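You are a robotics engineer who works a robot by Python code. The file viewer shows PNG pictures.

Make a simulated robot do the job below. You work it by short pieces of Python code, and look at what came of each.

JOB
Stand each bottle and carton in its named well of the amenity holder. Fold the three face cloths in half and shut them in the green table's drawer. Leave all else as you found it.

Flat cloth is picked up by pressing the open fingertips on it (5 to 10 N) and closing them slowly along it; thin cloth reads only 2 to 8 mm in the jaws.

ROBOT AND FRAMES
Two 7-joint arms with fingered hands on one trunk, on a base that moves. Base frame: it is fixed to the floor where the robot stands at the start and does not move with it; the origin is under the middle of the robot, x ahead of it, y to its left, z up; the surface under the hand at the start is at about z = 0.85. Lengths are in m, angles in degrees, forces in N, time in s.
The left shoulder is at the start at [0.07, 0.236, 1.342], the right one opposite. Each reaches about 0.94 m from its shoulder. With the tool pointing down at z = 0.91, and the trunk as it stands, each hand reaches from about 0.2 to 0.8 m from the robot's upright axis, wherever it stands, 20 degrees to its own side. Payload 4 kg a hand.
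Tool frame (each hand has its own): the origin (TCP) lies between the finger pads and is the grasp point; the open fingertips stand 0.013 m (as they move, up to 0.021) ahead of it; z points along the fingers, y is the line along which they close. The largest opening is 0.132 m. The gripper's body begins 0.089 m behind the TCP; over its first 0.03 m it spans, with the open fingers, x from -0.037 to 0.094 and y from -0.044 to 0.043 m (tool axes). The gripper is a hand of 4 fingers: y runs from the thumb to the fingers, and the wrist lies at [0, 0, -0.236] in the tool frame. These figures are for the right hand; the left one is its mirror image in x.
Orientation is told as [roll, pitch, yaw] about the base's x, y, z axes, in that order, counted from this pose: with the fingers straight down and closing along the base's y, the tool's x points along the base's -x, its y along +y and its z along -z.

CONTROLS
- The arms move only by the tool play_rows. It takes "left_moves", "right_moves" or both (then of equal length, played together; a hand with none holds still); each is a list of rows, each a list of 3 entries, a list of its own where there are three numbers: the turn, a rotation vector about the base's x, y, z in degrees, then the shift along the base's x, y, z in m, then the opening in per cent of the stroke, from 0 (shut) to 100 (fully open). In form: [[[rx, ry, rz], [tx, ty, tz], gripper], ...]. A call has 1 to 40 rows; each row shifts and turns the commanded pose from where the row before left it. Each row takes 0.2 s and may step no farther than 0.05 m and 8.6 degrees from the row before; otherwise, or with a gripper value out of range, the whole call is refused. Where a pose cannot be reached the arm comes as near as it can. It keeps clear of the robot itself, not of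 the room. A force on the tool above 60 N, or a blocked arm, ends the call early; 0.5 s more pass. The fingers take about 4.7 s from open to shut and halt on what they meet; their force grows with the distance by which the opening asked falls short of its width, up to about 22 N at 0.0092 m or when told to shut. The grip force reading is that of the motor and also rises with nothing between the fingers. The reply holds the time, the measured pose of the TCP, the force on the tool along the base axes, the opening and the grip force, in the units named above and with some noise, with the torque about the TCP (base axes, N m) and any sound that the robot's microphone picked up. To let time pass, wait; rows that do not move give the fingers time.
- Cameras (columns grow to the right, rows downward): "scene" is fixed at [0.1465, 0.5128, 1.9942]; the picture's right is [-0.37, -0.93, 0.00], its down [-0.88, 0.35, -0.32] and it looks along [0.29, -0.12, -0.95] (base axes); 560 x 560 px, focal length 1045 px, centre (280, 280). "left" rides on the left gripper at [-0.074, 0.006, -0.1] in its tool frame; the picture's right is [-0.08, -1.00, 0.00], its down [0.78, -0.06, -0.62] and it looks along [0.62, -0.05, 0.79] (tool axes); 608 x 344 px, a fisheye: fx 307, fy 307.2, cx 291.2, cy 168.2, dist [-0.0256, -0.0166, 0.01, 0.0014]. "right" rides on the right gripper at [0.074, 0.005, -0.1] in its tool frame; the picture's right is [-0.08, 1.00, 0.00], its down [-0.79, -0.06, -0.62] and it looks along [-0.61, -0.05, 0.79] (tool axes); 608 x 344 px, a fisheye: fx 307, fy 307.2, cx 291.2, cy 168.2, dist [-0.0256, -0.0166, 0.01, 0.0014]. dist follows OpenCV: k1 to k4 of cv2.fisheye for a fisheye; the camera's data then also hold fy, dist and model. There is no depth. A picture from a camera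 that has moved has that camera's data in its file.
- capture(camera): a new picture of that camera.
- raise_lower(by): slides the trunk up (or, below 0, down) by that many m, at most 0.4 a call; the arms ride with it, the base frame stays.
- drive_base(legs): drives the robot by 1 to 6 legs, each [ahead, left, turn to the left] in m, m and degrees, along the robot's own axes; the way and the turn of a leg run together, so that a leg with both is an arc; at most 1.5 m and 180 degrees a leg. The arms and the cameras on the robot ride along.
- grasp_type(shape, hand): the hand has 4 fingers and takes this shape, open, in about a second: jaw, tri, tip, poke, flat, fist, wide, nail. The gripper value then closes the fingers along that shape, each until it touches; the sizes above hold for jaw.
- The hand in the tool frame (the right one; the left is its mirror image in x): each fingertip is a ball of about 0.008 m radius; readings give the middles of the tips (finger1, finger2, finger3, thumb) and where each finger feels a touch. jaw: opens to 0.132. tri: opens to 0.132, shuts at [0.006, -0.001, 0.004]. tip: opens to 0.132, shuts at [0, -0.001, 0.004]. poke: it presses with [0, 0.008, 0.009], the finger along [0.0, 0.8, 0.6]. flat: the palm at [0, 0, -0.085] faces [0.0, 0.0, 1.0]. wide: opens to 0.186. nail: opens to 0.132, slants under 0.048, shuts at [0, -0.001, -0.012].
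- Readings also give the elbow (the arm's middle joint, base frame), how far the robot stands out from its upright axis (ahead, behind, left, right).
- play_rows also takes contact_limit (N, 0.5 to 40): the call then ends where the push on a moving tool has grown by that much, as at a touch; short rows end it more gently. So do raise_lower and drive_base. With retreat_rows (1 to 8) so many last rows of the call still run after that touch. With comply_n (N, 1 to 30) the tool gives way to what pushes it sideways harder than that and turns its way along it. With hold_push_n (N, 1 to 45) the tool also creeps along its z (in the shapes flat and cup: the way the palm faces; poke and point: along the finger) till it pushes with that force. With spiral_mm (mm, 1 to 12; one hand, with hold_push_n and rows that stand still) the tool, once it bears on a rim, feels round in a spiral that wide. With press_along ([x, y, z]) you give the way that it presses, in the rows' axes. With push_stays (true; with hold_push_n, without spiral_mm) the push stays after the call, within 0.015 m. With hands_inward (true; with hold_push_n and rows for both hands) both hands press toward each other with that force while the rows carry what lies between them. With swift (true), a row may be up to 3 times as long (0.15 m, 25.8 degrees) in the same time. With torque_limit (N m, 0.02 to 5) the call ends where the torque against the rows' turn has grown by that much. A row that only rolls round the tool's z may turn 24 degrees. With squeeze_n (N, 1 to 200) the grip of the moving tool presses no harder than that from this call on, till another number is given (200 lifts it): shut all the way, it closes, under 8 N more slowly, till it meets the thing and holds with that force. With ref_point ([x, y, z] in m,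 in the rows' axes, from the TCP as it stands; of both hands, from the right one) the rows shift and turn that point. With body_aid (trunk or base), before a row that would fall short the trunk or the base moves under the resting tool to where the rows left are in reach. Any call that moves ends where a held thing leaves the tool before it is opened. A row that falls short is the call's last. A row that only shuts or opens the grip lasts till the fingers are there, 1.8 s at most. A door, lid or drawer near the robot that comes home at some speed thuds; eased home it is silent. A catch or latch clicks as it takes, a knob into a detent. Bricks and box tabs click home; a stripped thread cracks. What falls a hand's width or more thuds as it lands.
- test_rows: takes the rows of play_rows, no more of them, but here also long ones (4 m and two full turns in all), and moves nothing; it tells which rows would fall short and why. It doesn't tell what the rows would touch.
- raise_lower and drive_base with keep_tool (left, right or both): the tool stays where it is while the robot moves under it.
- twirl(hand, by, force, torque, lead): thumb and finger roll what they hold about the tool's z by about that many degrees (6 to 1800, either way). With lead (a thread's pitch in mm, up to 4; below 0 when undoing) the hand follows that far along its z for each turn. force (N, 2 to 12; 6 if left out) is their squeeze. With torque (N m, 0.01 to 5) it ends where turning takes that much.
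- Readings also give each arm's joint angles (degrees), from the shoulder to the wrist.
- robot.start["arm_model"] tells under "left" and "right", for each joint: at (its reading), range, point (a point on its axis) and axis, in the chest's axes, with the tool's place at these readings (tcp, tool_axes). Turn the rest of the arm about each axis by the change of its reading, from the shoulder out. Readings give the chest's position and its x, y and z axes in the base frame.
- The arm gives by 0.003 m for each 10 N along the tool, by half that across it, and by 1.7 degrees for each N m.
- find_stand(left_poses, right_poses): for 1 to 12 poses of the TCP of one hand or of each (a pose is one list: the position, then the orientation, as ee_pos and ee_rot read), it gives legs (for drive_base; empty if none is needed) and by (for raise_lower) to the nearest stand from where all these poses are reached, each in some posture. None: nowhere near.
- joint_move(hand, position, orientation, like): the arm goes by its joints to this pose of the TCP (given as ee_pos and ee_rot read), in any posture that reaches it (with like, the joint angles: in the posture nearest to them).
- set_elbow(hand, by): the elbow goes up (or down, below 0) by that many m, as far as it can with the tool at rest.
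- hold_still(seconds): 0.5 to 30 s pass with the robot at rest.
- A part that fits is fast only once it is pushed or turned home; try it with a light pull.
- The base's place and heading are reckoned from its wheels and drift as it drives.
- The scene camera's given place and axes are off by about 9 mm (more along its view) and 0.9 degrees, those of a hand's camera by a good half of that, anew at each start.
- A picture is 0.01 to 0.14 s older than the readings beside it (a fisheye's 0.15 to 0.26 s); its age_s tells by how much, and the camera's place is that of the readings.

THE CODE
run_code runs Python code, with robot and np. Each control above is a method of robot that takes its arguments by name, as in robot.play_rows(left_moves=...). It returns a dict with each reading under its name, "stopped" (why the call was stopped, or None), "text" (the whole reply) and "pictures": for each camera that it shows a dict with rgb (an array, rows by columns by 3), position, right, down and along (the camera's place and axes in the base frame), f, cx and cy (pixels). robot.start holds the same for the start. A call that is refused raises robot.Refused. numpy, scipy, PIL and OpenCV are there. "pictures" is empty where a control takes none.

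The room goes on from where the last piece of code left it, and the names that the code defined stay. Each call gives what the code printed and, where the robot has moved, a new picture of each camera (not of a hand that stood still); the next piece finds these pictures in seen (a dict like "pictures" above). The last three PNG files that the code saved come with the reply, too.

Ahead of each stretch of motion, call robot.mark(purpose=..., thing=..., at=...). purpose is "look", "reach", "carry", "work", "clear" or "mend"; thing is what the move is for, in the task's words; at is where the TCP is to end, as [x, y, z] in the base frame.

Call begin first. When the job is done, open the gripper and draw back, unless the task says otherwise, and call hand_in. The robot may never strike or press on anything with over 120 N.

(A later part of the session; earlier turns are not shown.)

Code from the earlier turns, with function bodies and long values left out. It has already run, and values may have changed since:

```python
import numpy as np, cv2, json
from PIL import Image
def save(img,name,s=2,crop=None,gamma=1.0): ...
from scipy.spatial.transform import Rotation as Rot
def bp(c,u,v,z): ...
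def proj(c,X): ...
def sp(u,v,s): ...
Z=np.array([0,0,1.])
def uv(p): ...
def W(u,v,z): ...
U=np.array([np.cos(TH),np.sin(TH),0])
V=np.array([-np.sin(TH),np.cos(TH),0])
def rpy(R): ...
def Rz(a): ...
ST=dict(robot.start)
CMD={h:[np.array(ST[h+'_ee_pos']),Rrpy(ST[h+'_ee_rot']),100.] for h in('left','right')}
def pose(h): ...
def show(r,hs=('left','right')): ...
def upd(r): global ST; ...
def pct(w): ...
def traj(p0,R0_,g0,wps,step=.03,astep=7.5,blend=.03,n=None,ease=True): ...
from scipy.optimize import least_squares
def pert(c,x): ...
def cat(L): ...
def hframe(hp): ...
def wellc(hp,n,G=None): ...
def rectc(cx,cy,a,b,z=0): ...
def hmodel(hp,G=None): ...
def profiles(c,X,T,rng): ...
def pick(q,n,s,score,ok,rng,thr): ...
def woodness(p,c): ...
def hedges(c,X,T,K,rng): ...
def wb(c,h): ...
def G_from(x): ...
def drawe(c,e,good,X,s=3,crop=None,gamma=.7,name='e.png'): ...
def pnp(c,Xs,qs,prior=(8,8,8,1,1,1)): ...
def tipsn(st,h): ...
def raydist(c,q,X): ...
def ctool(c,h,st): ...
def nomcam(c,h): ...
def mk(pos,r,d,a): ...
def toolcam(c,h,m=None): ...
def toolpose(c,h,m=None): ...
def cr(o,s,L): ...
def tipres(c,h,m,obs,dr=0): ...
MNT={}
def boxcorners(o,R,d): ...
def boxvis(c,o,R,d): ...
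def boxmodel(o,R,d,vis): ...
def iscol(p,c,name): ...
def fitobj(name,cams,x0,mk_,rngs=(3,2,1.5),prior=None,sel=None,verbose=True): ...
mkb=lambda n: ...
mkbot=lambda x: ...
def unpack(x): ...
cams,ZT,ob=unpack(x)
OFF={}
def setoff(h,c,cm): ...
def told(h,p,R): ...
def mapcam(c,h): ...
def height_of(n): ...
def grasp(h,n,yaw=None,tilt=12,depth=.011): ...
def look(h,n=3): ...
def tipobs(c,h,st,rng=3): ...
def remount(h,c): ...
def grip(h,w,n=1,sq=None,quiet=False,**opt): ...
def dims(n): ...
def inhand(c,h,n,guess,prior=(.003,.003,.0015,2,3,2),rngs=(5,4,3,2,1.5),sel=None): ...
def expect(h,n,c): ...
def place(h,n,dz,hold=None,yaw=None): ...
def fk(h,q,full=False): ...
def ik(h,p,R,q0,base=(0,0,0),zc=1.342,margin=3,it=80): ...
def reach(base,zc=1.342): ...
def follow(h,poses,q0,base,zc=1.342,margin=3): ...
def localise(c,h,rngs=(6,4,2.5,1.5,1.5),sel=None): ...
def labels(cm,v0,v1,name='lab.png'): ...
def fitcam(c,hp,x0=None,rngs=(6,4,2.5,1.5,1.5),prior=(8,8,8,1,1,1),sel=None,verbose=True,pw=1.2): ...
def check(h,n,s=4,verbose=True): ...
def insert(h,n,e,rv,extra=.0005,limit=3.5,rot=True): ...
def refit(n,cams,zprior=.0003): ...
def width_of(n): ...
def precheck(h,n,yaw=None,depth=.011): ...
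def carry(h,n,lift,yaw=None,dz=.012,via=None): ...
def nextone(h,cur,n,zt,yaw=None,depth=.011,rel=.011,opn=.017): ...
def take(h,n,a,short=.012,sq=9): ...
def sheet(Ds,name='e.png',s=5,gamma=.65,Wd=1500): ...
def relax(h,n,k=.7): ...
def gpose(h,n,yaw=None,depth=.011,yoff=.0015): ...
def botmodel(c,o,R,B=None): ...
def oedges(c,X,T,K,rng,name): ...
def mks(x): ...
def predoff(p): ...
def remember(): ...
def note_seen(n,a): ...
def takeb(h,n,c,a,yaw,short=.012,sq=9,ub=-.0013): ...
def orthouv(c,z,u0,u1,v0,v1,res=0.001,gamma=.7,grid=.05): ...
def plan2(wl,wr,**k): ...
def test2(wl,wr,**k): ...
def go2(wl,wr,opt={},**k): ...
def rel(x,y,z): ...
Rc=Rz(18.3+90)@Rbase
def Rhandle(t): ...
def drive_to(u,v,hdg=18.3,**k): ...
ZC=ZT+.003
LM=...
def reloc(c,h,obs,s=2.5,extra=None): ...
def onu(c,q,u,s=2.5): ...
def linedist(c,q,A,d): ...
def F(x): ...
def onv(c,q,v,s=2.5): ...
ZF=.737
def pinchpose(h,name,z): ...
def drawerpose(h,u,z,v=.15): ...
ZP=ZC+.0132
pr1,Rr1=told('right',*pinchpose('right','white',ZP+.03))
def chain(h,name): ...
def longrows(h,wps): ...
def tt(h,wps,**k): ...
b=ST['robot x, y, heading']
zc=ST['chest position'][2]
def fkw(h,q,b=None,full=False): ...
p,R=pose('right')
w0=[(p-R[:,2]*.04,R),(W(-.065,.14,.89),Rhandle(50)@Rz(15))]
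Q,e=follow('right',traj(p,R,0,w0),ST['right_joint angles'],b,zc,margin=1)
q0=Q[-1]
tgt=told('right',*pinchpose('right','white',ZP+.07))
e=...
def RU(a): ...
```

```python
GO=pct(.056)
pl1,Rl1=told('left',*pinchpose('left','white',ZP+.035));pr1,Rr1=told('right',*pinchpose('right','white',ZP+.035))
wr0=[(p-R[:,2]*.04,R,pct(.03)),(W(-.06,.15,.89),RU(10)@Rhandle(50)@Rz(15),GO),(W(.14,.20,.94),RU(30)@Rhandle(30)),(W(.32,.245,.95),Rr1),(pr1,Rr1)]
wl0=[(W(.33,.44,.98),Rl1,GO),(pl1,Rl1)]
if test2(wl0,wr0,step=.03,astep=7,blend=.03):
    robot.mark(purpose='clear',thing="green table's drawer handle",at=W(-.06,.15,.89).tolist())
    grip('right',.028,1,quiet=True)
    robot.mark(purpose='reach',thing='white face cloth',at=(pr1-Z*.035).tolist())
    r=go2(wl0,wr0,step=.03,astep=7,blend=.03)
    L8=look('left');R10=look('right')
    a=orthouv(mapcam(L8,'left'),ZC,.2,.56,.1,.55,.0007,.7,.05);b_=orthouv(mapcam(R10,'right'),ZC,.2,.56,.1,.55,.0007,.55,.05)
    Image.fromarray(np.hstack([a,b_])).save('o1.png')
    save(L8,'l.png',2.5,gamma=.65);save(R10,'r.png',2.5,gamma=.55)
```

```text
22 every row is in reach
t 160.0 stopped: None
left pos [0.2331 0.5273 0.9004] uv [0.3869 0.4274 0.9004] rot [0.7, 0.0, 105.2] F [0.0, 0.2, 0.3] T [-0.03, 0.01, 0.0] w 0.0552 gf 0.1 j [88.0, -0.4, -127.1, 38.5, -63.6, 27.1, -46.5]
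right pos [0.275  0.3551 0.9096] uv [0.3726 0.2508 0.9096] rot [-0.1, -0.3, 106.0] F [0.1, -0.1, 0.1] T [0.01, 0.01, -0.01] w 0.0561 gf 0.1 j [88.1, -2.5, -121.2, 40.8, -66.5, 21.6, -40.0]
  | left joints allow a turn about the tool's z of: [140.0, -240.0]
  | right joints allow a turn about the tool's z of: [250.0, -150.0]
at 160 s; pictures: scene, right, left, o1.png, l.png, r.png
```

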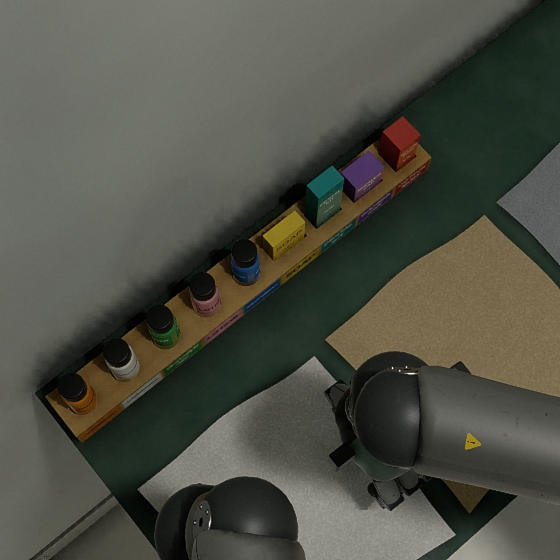

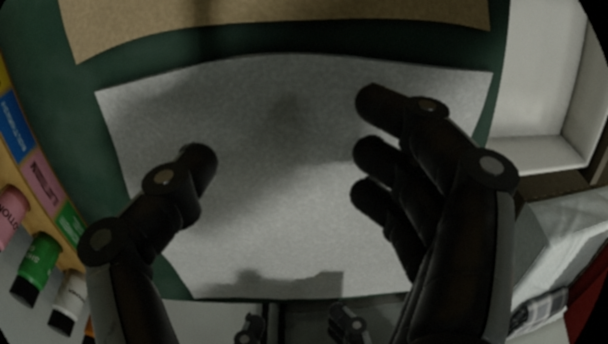

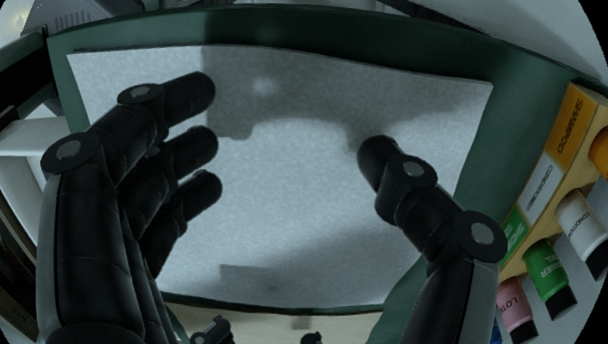

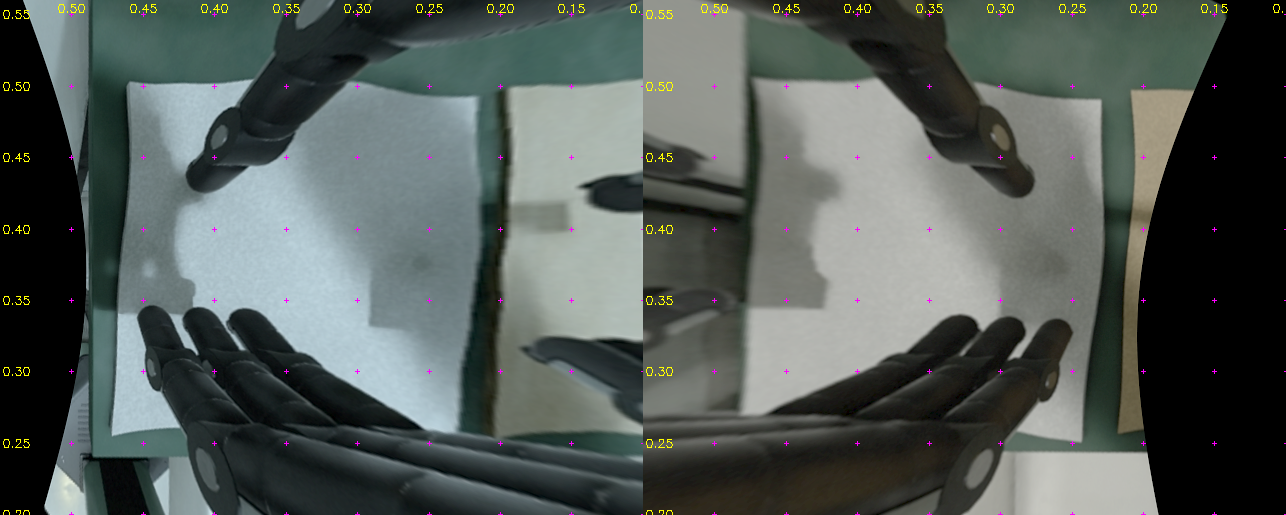

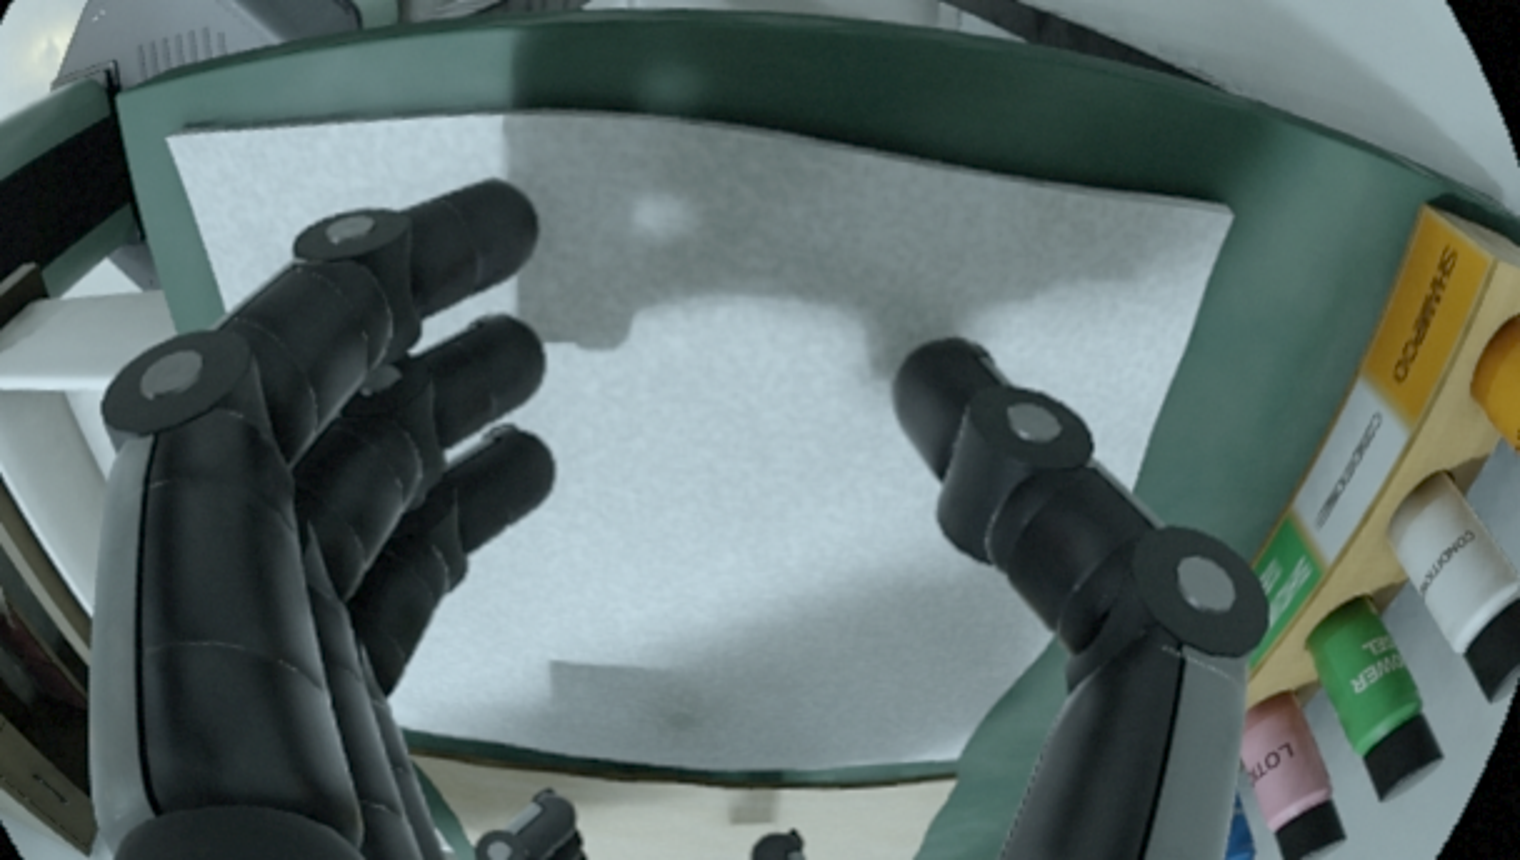

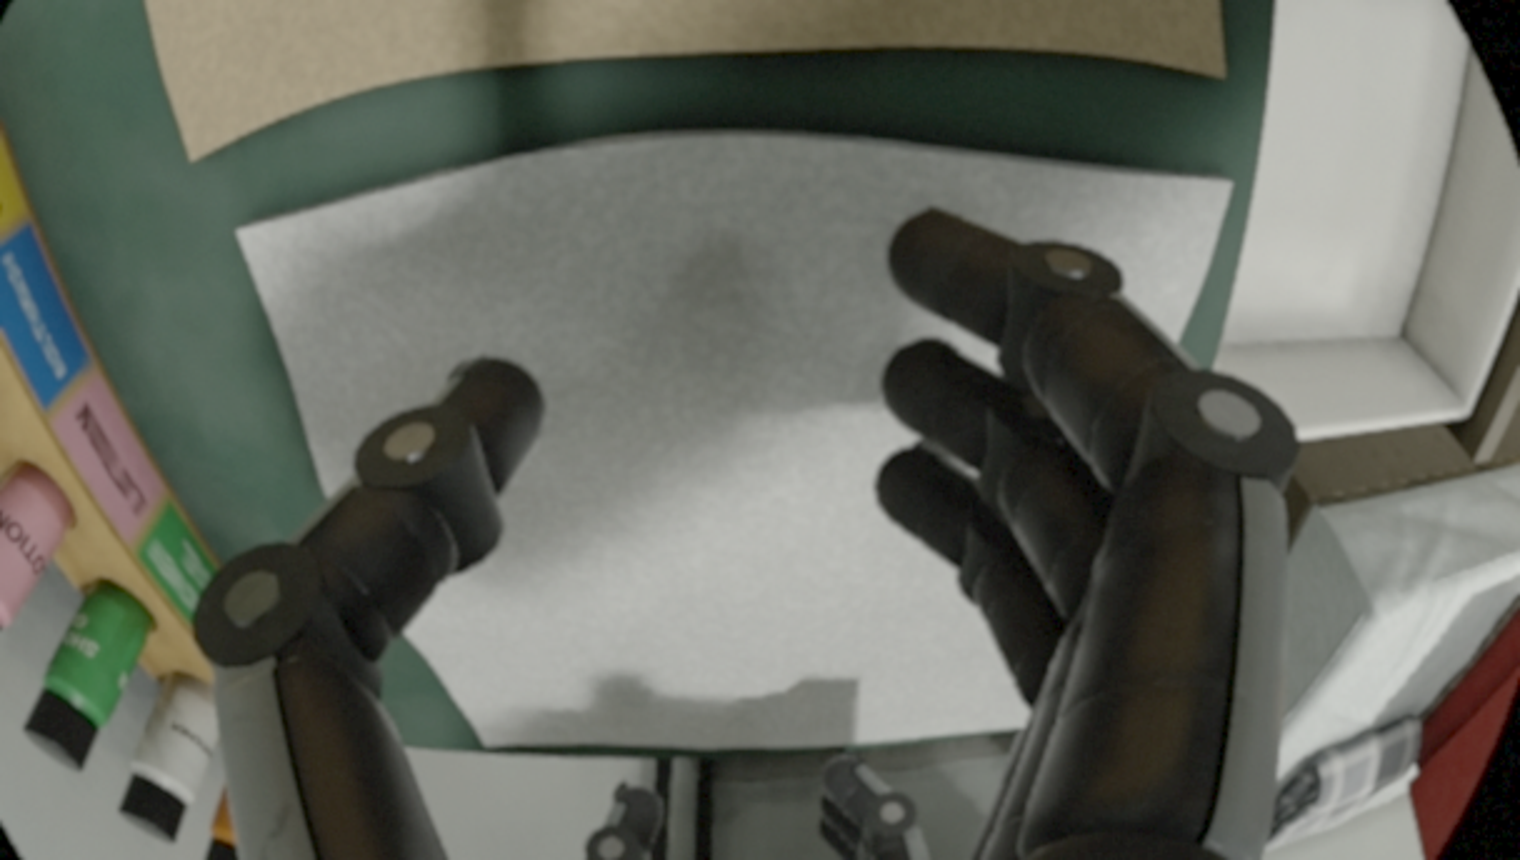

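```python
def reloc(c,h,obs,s=2.5,prior=(10,10,4,.4,.4,1.)):
    c0=mapcam(c,h)
    def mv(x):
        Q=Rot.from_rotvec(np.radians(x[3:6])).as_matrix();c1=dict(c0);c1['position']=c0['position']+x[:3]*1e-3
        for k in('right','down','along'):c1[k]=Q@c0[k]
        return c1
    Xs=np.array([LM[k] if isinstance(k,str) else k for k,q in obs]);qs=np.array([sp(*q,s) for k,q in obs])
    r=least_squares(lambda x:np.r_[(proj(mv(x),Xs)-qs).ravel()/1.,x/prior],np.zeros(6));print(r.x.round(2),(r.fun[:-6]).round(1))
    cm=mv(r.x);setoff(h,c,cm);pm,Rm=toolpose(cm,h,MNT[h]);print('  map pose',uv(pm),rpy(Rm));return cm
LM['wNL']=W(.2625,.4785,ZC);LM['tabFL']=W(.2405,.4905,ZT)
L8m=reloc(L8,'left',[('wNL',(168,137)),('wFL',(1233,213)),('wFR',(955,760)),('tabFL',(118,94))])
R10m=reloc(R10,'right',[('wFR',(237,229)),('wNR',(1233,183)),('tFL',(191,162)),('tNL',(1226,78)),('wFL',(483,745))])
for h in('left','right'): print(uv(pinchpose(h,'white',ZP)[0]))
print('drawer corner floor',uv(bp(R10m,*sp(1405,337,2.5),ZF)),'top',uv(bp(R10m,*sp(1462,408,2.5),.805)))
```

```text
[ 2.83  7.49 -0.13  0.14  0.29  0.33] [ 2.2 -1.3  0.1 -0.1 -0.4 -0.1 -2.3  1.4]
left told [0.386  0.4269 0.9013] map-told [ 2.7913 16.6637  2.9954] [ 0.4695 -0.5028  1.1708]
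  map pose [0.3888 0.4435 0.9043] [  0.1858  -0.141  106.3599]
[ 5.68 -2.28  2.46 -0.31 -0.05  0.42] [-0.4  0.4  0.4  0.5 -0.5 -0.8 -0.5  0.1  1.2 -0.4]
right told [0.3711 0.2498 0.9093] map-told [7.1002 5.2004 1.567 ] [-0.3885 -0.1601  0.2662]
  map pose [0.3782 0.255  0.9108] [ -0.0668   0.2013 106.3676]
[0.3837 0.4369 0.8697]
[0.3763 0.2611 0.8697]
drawer corner floor [0.0018 0.3689 0.737 ] top [0.0141 0.367  0.805 ]
at 160 s; pictures: none, as the robot has not moved
```

```python
def still(g): return [[0,0,0],[0,0,0],g]
def pinch(name,push=7,w0=.056):
    wl=[told('left',*pinchpose('left',name,ZP+.012)),told('left',*pinchpose('left',name,ZP+.003))]
    wr=[told('right',*pinchpose('right',name,ZP+.012)),told('right',*pinchpose('right',name,ZP+.003))]
    go2(wl,wr,step=.012,blend=.005)
    rows=[still(pct(w0))]*5
    r=upd(robot.play_rows(left_moves=rows,right_moves=rows,hold_push_n=push,squeeze_n=14));show(r)
    return r
r=pinch('white')
print(r['left_fingertips'],r['right_fingertips'])
```

```text
t 161.6 stopped: None
left pos [0.2291 0.5178 0.87  ] uv [0.3801 0.4197 0.87  ] rot [0.5, 0.4, 104.6] F [0.1, 0.4, -0.1] T [-0.06, 0.02, 0.01] w 0.0552 gf 0.1 j [84.8, -1.2, -127.4, 37.2, -61.1, 25.6, -46.1]
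right pos [0.2706 0.3591 0.8709] uv [0.3697 0.256  0.8709] rot [0.0, -0.4, 105.9] F [-0.1, -0.1, 0.2] T [0.02, -0.03, 0.0] w 0.0561 gf 0.1 j [83.5, -5.6, -123.9, 34.7, -63.6, 22.6, -40.7]
  | left joints allow a turn about the tool's z of: [140.0, -240.0]
  | right joints allow a turn about the tool's z of: [230.0, -150.0]
t 163.1 stopped: None
left pos [0.2296 0.5182 0.8662] uv [0.3807 0.4199 0.8662] rot [0.5, 0.2, 104.7] F [1.1, 0.6, 7.3] T [0.01, 0.2, 0.02] w 0.0554 gf 0.1 j [84.0, -2.4, -128.6, 34.8, -60.7, 26.9, -46.5]
right pos [0.2702 0.3585 0.8681] uv [0.3691 0.2555 0.8681] rot [0.1, -0.4, 105.9] F [1.5, -0.3, 7.0] T [-0.01, 0.22, 0.0] w 0.0556 gf 0.0 j [82.8, -6.6, -125.0, 32.5, -63.3, 23.9, -41.2]
  | left_mean force: [0.48, 0.61, 4.75]
  | right_mean force: [0.64, -0.05, 4.64]
  | left joints allow a turn about the tool's z of: [140.0, -230.0]
  | right joints allow a turn about the tool's z of: [230.0, -150.0]
[[-0.0236, 0.0365, 0.0052], [0.0, 0.036, 0.0049], [0.0235, 0.0354, 0.005], [0.0002, -0.038, 0.0041]] [[0.0233, 0.036, 0.0055], [0.0005, 0.0365, 0.0049], [-0.0228, 0.036, 0.0047], [0.0001, -0.0383, 0.0043]]
at 163 s; pictures: scene, right, left
```

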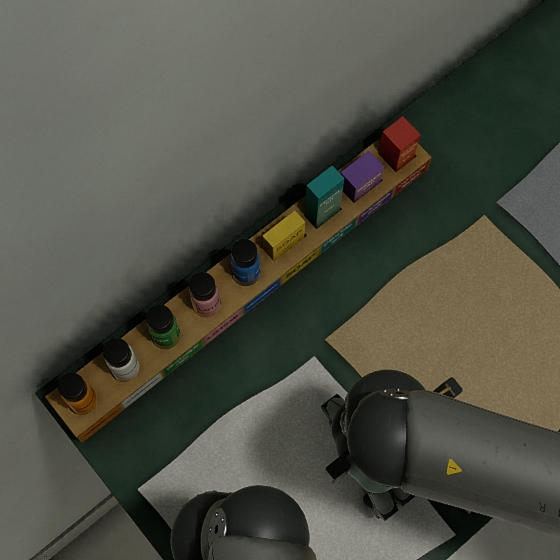

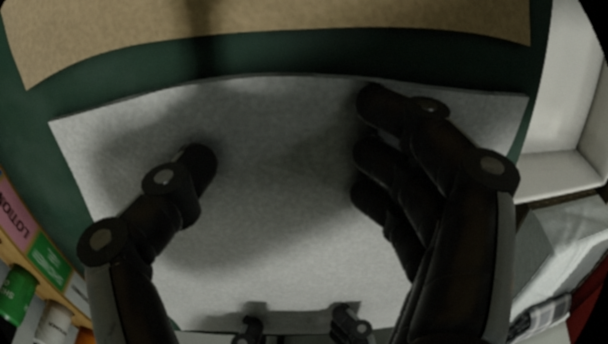

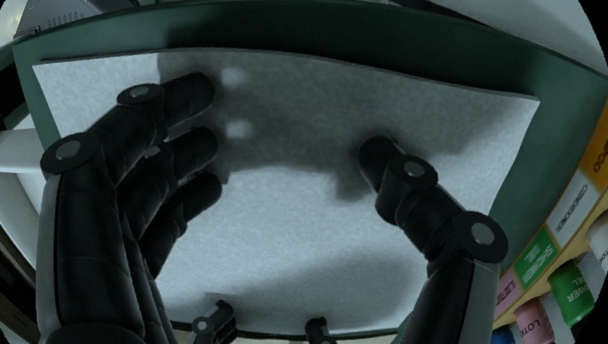

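```python
def closeon(push=7,tip=.9):
    rows=[[(V*tip).tolist(),[0,0,0],pct(.052)]]+[still(pct(w)) for w in np.arange(.048,.011,-.004)]+[still(0),still(0),still(0)]
    r=upd(robot.play_rows(left_moves=rows,right_moves=rows,hold_push_n=push,squeeze_n=14));show(r)
    CMD['left'][2]=CMD['right'][2]=0
    print(r['left_fingertips'],r['right_fingertips']);return r
def both(s=2.5):
    a=look('left');b=look('right');save(a,'l.png',s,gamma=.65);save(b,'r.png',s,gamma=.55);return a,b
r=closeon();La,Ra=both()
```

```text
t 167.8 stopped: None
left pos [0.2274 0.517  0.8653] uv [0.3782 0.4195 0.8653] rot [2.0, 0.4, 104.7] F [-4.3, -1.6, 7.3] T [-0.09, 0.13, 0.01] w 0.0111 gf 14.0 j [82.7, -5.2, -132.2, 29.2, -61.2, 32.4, -47.8]
right pos [0.2683 0.3594 0.8666] uv [0.3676 0.257  0.8666] rot [0.9, -0.4, 106.0] F [-1.7, 0.9, 6.9] T [-0.06, 0.09, 0.02] w 0.0128 gf 13.7 j [81.8, -9.0, -127.9, 28.0, -63.5, 28.0, -42.3]
  | left_mean force: [-3.09, -0.92, 6.9]
  | right_mean force: [-2.25, -0.1, 6.82]
  | left joints allow a turn about the tool's z of: [140.0, -230.0]
  | right joints allow a turn about the tool's z of: [60.0, -150.0]
[[-0.0226, 0.0116, 0.0041], [-0.0003, 0.0155, 0.0047], [0.023, 0.011, 0.0043], [0.0, -0.0072, -0.0002]] [[0.0232, 0.0112, 0.004], [0.0, 0.0137, 0.0042], [-0.0227, 0.0123, 0.0034], [-0.001, -0.008, 0.0003]]
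at 168 s; pictures: scene, right, left, l.png, r.png
```

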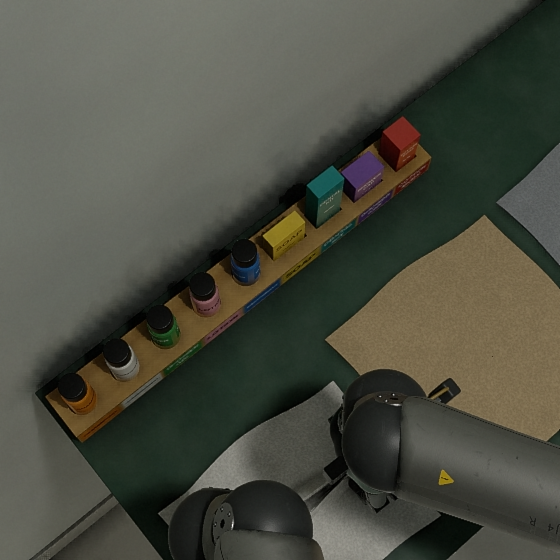

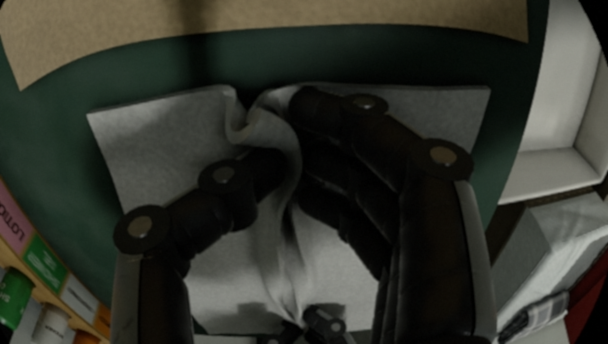

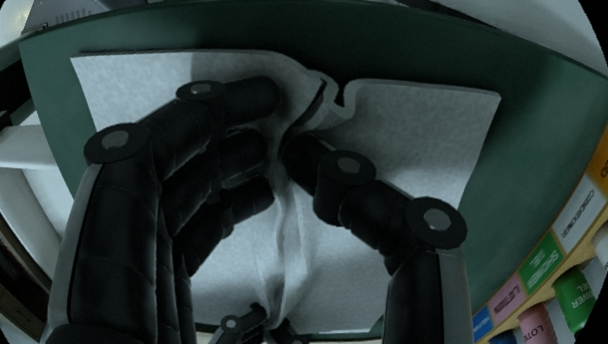

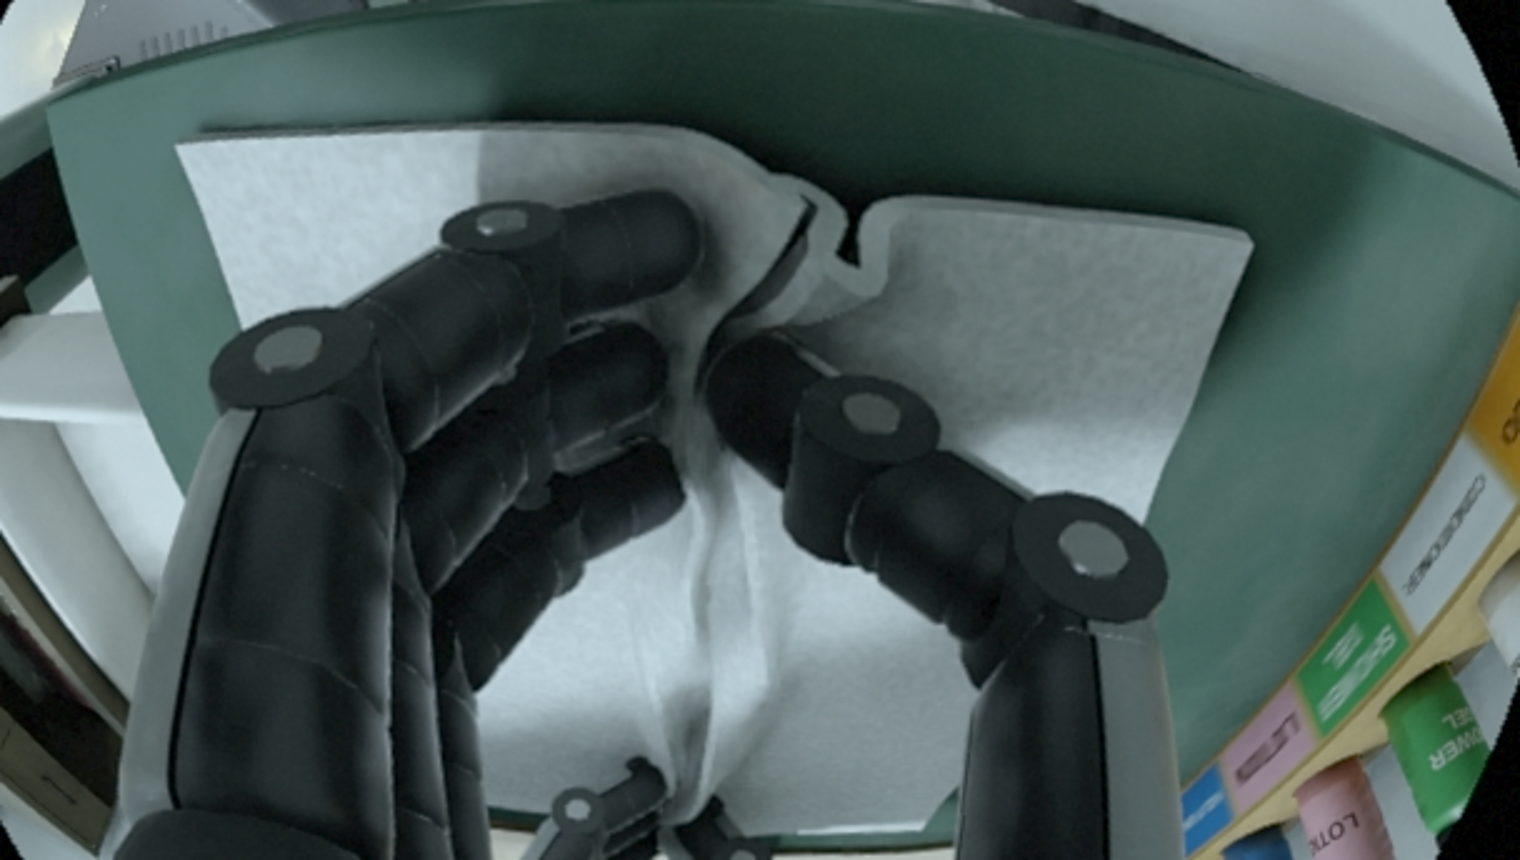

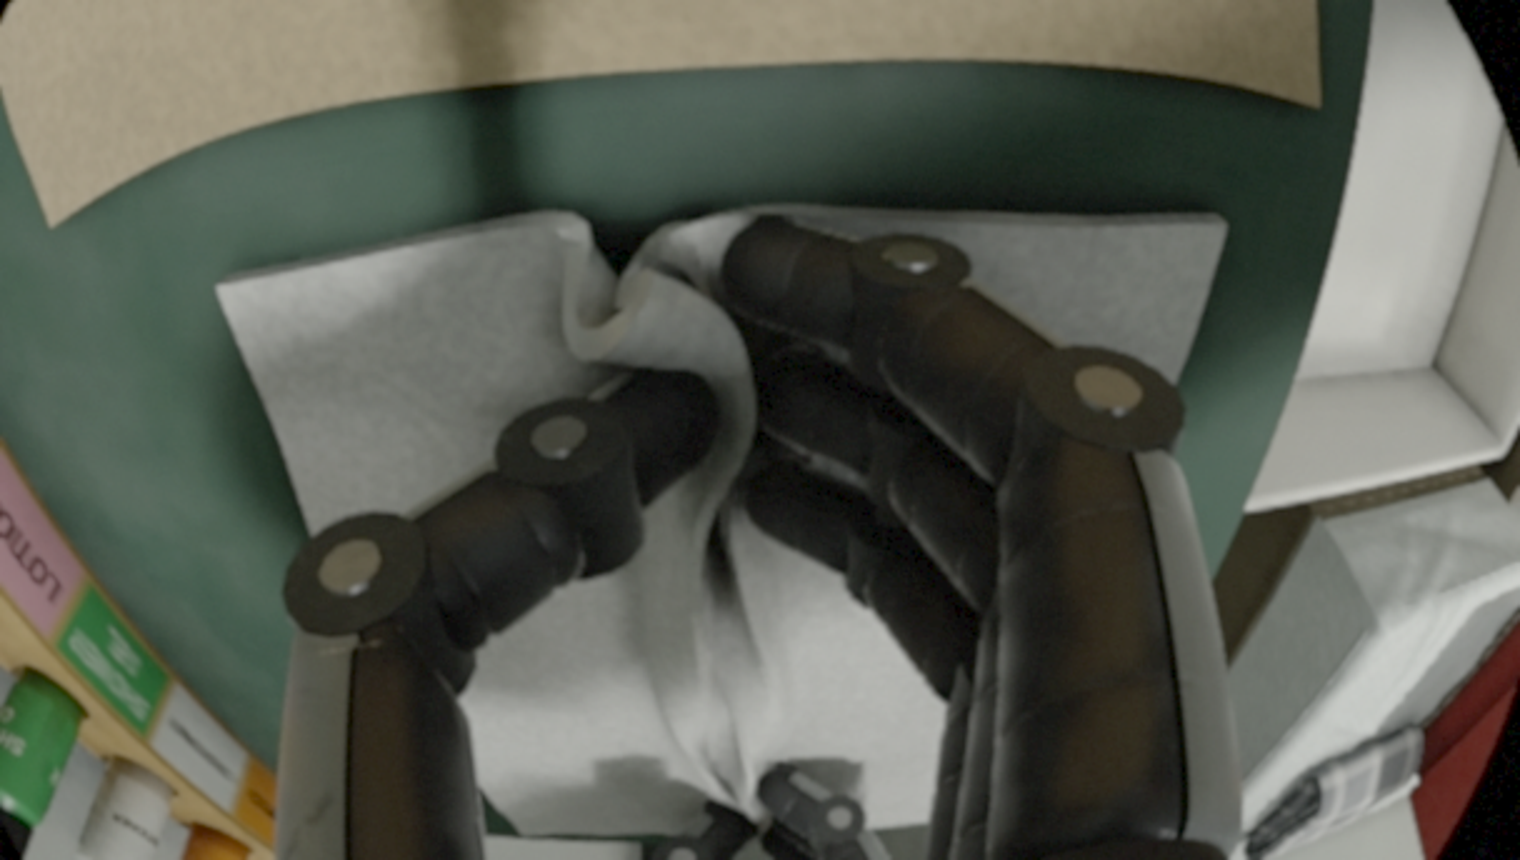

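```python
robot.mark(purpose='work',thing='white face cloth (fold in half)',at=(pose('right')[0]+Z*.135).tolist())
def liftfold(H=.135):
    d=[.004,.008,.012]+[.015]*6+[.012,.009]
    d=np.array(d)*H/sum(d)
    rows=[[(-V*(.3 if 2<i<6 else 0)).tolist(),[0,0,float(x)],0] for i,x in enumerate(d)]
    r=upd(robot.play_rows(left_moves=rows,right_moves=rows));show(r);return r
r=liftfold();La,Ra=both()
```

```text
t 170.5 stopped: None
left pos [0.2278 0.5176 0.9969] uv [0.3788 0.4199 0.9969] rot [1.1, 0.3, 104.5] F [0.6, -2.2, 0.0] T [-0.05, 0.0, -0.01] w 0.0046 gf 14.0 j [98.4, 4.2, -120.8, 50.1, -71.8, 26.3, -45.4]
right pos [0.2693 0.3585 0.9989] uv [0.3682 0.2558 0.9989] rot [0.1, -0.5, 105.7] F [-0.7, 2.1, -0.1] T [0.07, 0.0, 0.01] w 0.008 gf 13.9 j [97.0, 1.1, -115.4, 49.5, -74.2, 21.7, -38.2]
  | left joints allow a turn about the tool's z of: [150.0, -230.0]
  | right joints allow a turn about the tool's z of: [220.0, -160.0]
at 173 s; pictures: scene, right, left, l.png, r.png
```

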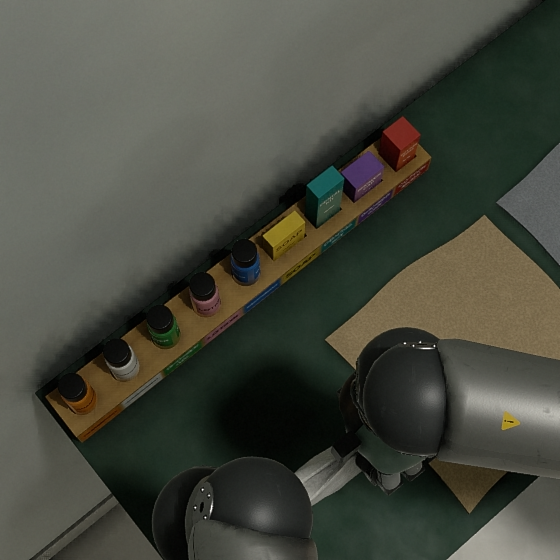

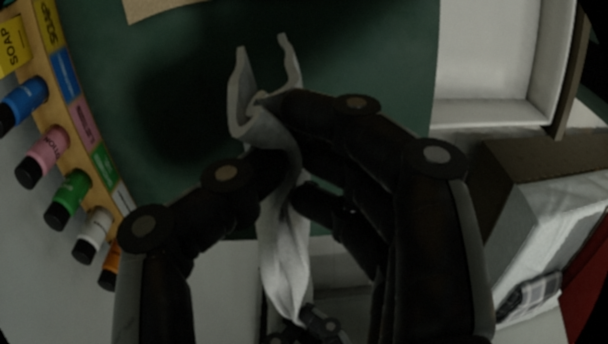

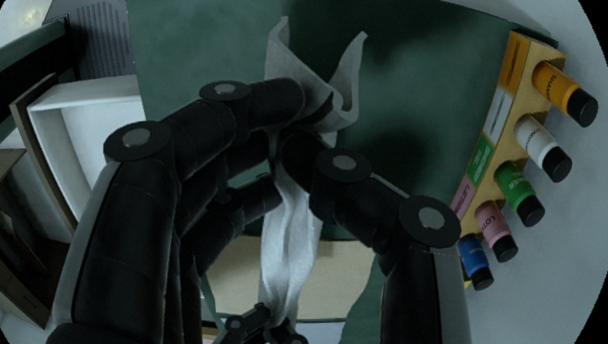

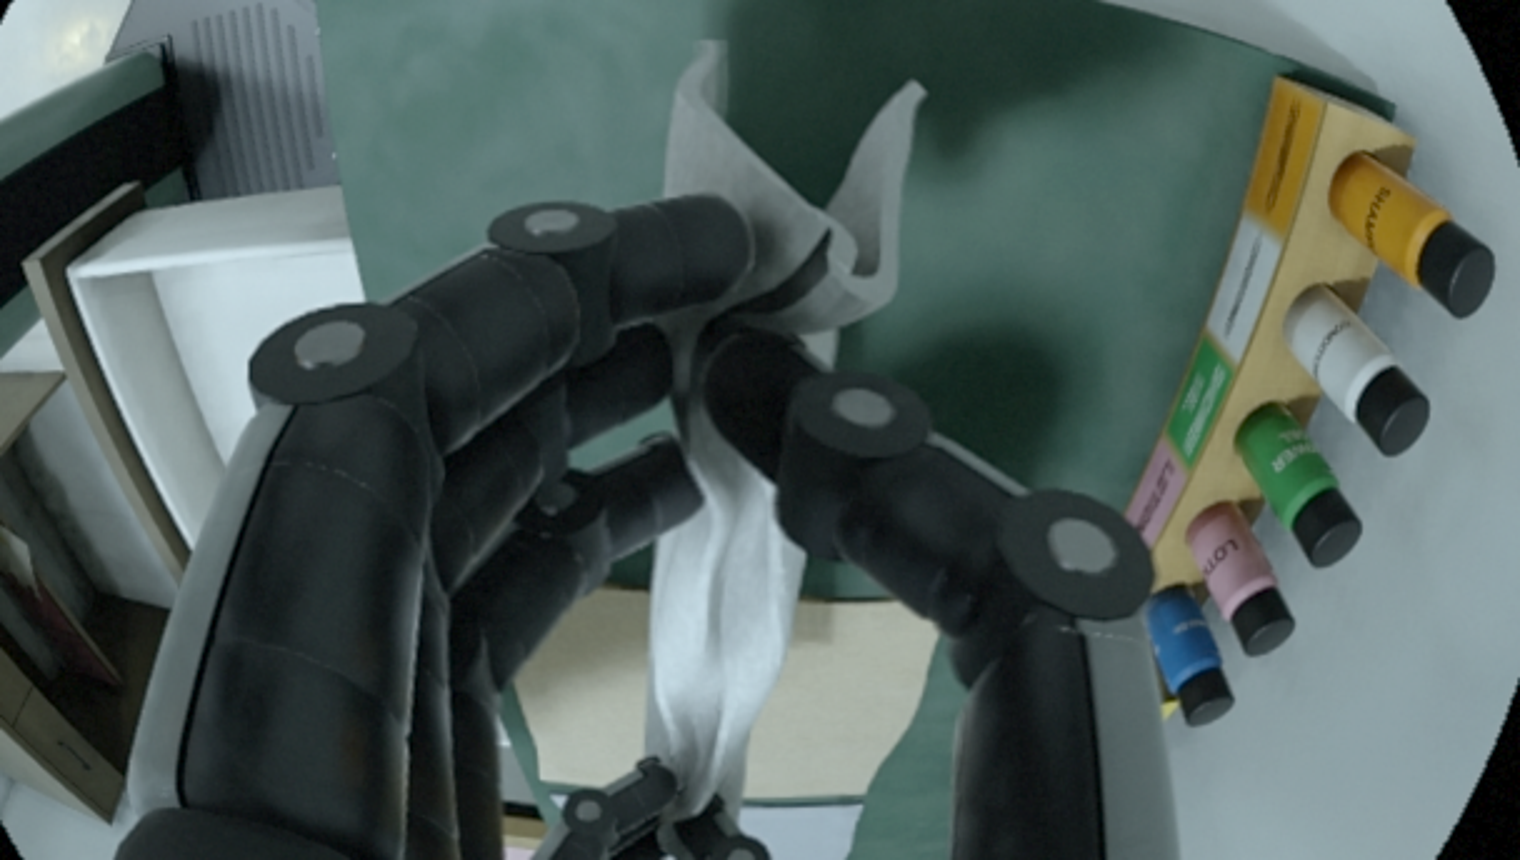

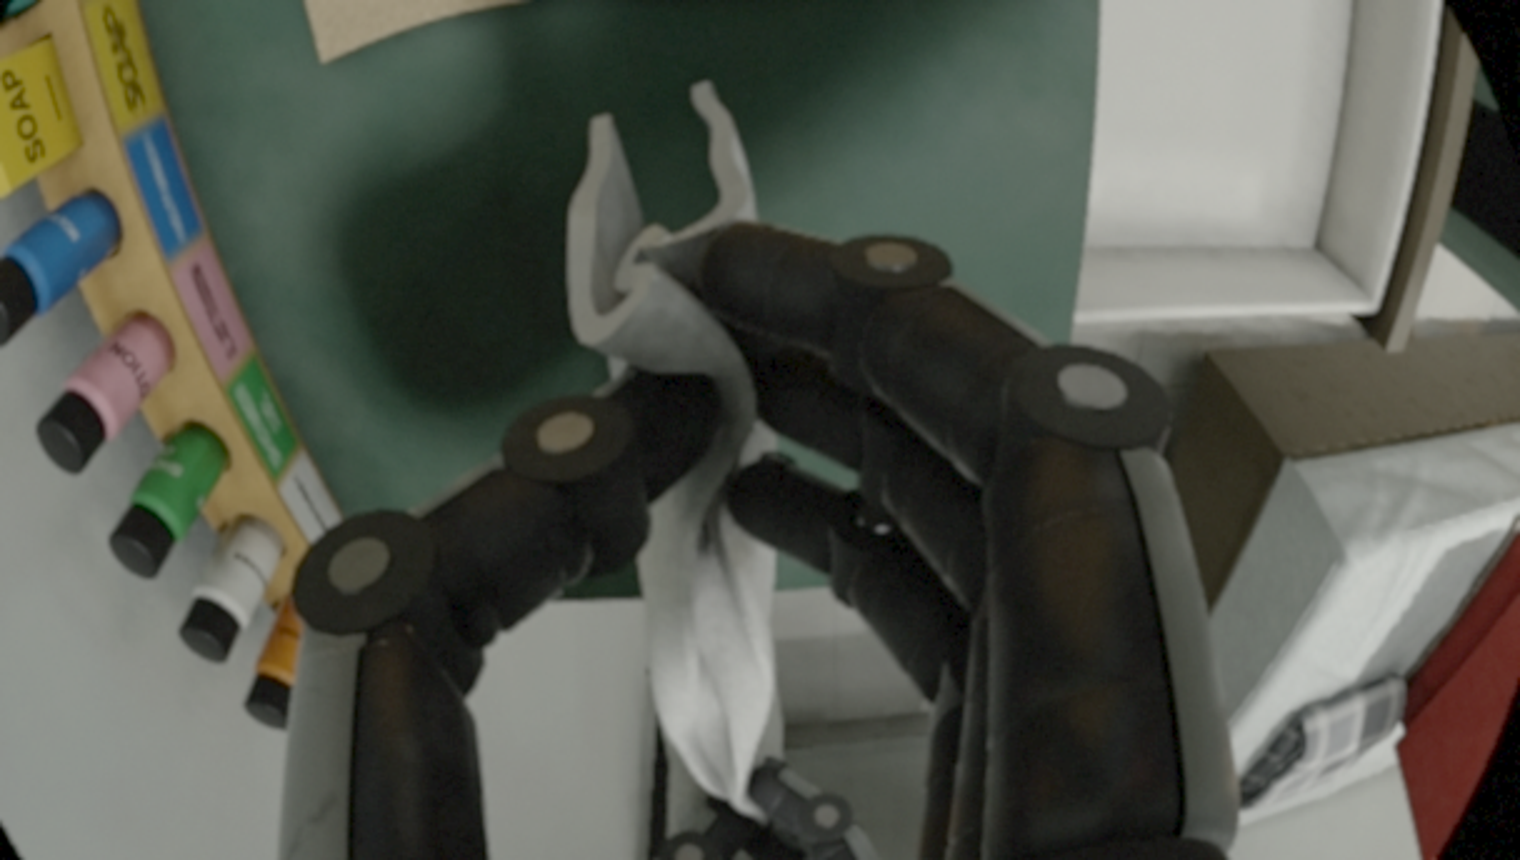

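```python
def drive_to(u,v,hdg=18.0,**k):
    b=ST['robot x, y, heading'];th=hdg-b[2];d=Rz(b[2]+th/2).T@(W(u,v,0)-[b[0],b[1],0])
    r=upd(robot.drive_base(legs=[[float(d[0]),float(d[1]),float(th)]],**k));show(r)
    b=r['robot x, y, heading'];print('base uv',uv([b[0],b[1],0]),b[2],r['stands out']);return r
robot.mark(purpose='carry',thing='white face cloth',at=W(.16,.06,.76).tolist())
r=drive_to(-.26,.13,17.5)
def pairpath(pts,vc=.15,Rt=None):
    """same shifts for both hands; the pair is turned square to the drawer on the first leg"""
    pl,Rl=pose('left');pr,Rr=pose('right')
    ml,mr=pl+OFF['left'][0],pr+OFF['right'][0];half=np.linalg.norm((ml-mr)[:2])/2
    out=[]
    for h,sg in(('left',1),('right',-1)):
        out.append([told(h,W(u,vc+sg*half,z),Rc) for u,z in pts])
    return out
wl,wr=pairpath([(.16,1.0),(.05,.93),(.045,.86),(.163,.76)])
test2(wl,wr,step=.03)
La,Ra=both()
```

```text
t 175.0 stopped: None
left pos [0.3185 0.3435 0.9969] uv [0.4102 0.2261 0.9969] rot [0.8, 0.3, 104.5] F [0.2, -2.0, 0.2] T [-0.05, -0.04, -0.02] w 0.0017 gf 14.0 j [98.4, 4.5, -120.6, 50.6, -71.6, 25.8, -45.1]
right pos [0.3591 0.1851 0.9985] uv [0.3991 0.063  0.9985] rot [0.2, -0.6, 105.7] F [-0.4, 2.2, -0.1] T [0.01, 0.03, 0.0] w 0.008 gf 14.2 j [96.9, 1.1, -115.4, 49.5, -74.2, 21.7, -38.2]
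base uv [-0.2666  0.132   0.    ] 17.8 [0.73, 0.29, 0.32, 0.31]
21 every row is in reach
at 176 s; pictures: scene, right, left, l.png, r.png
```

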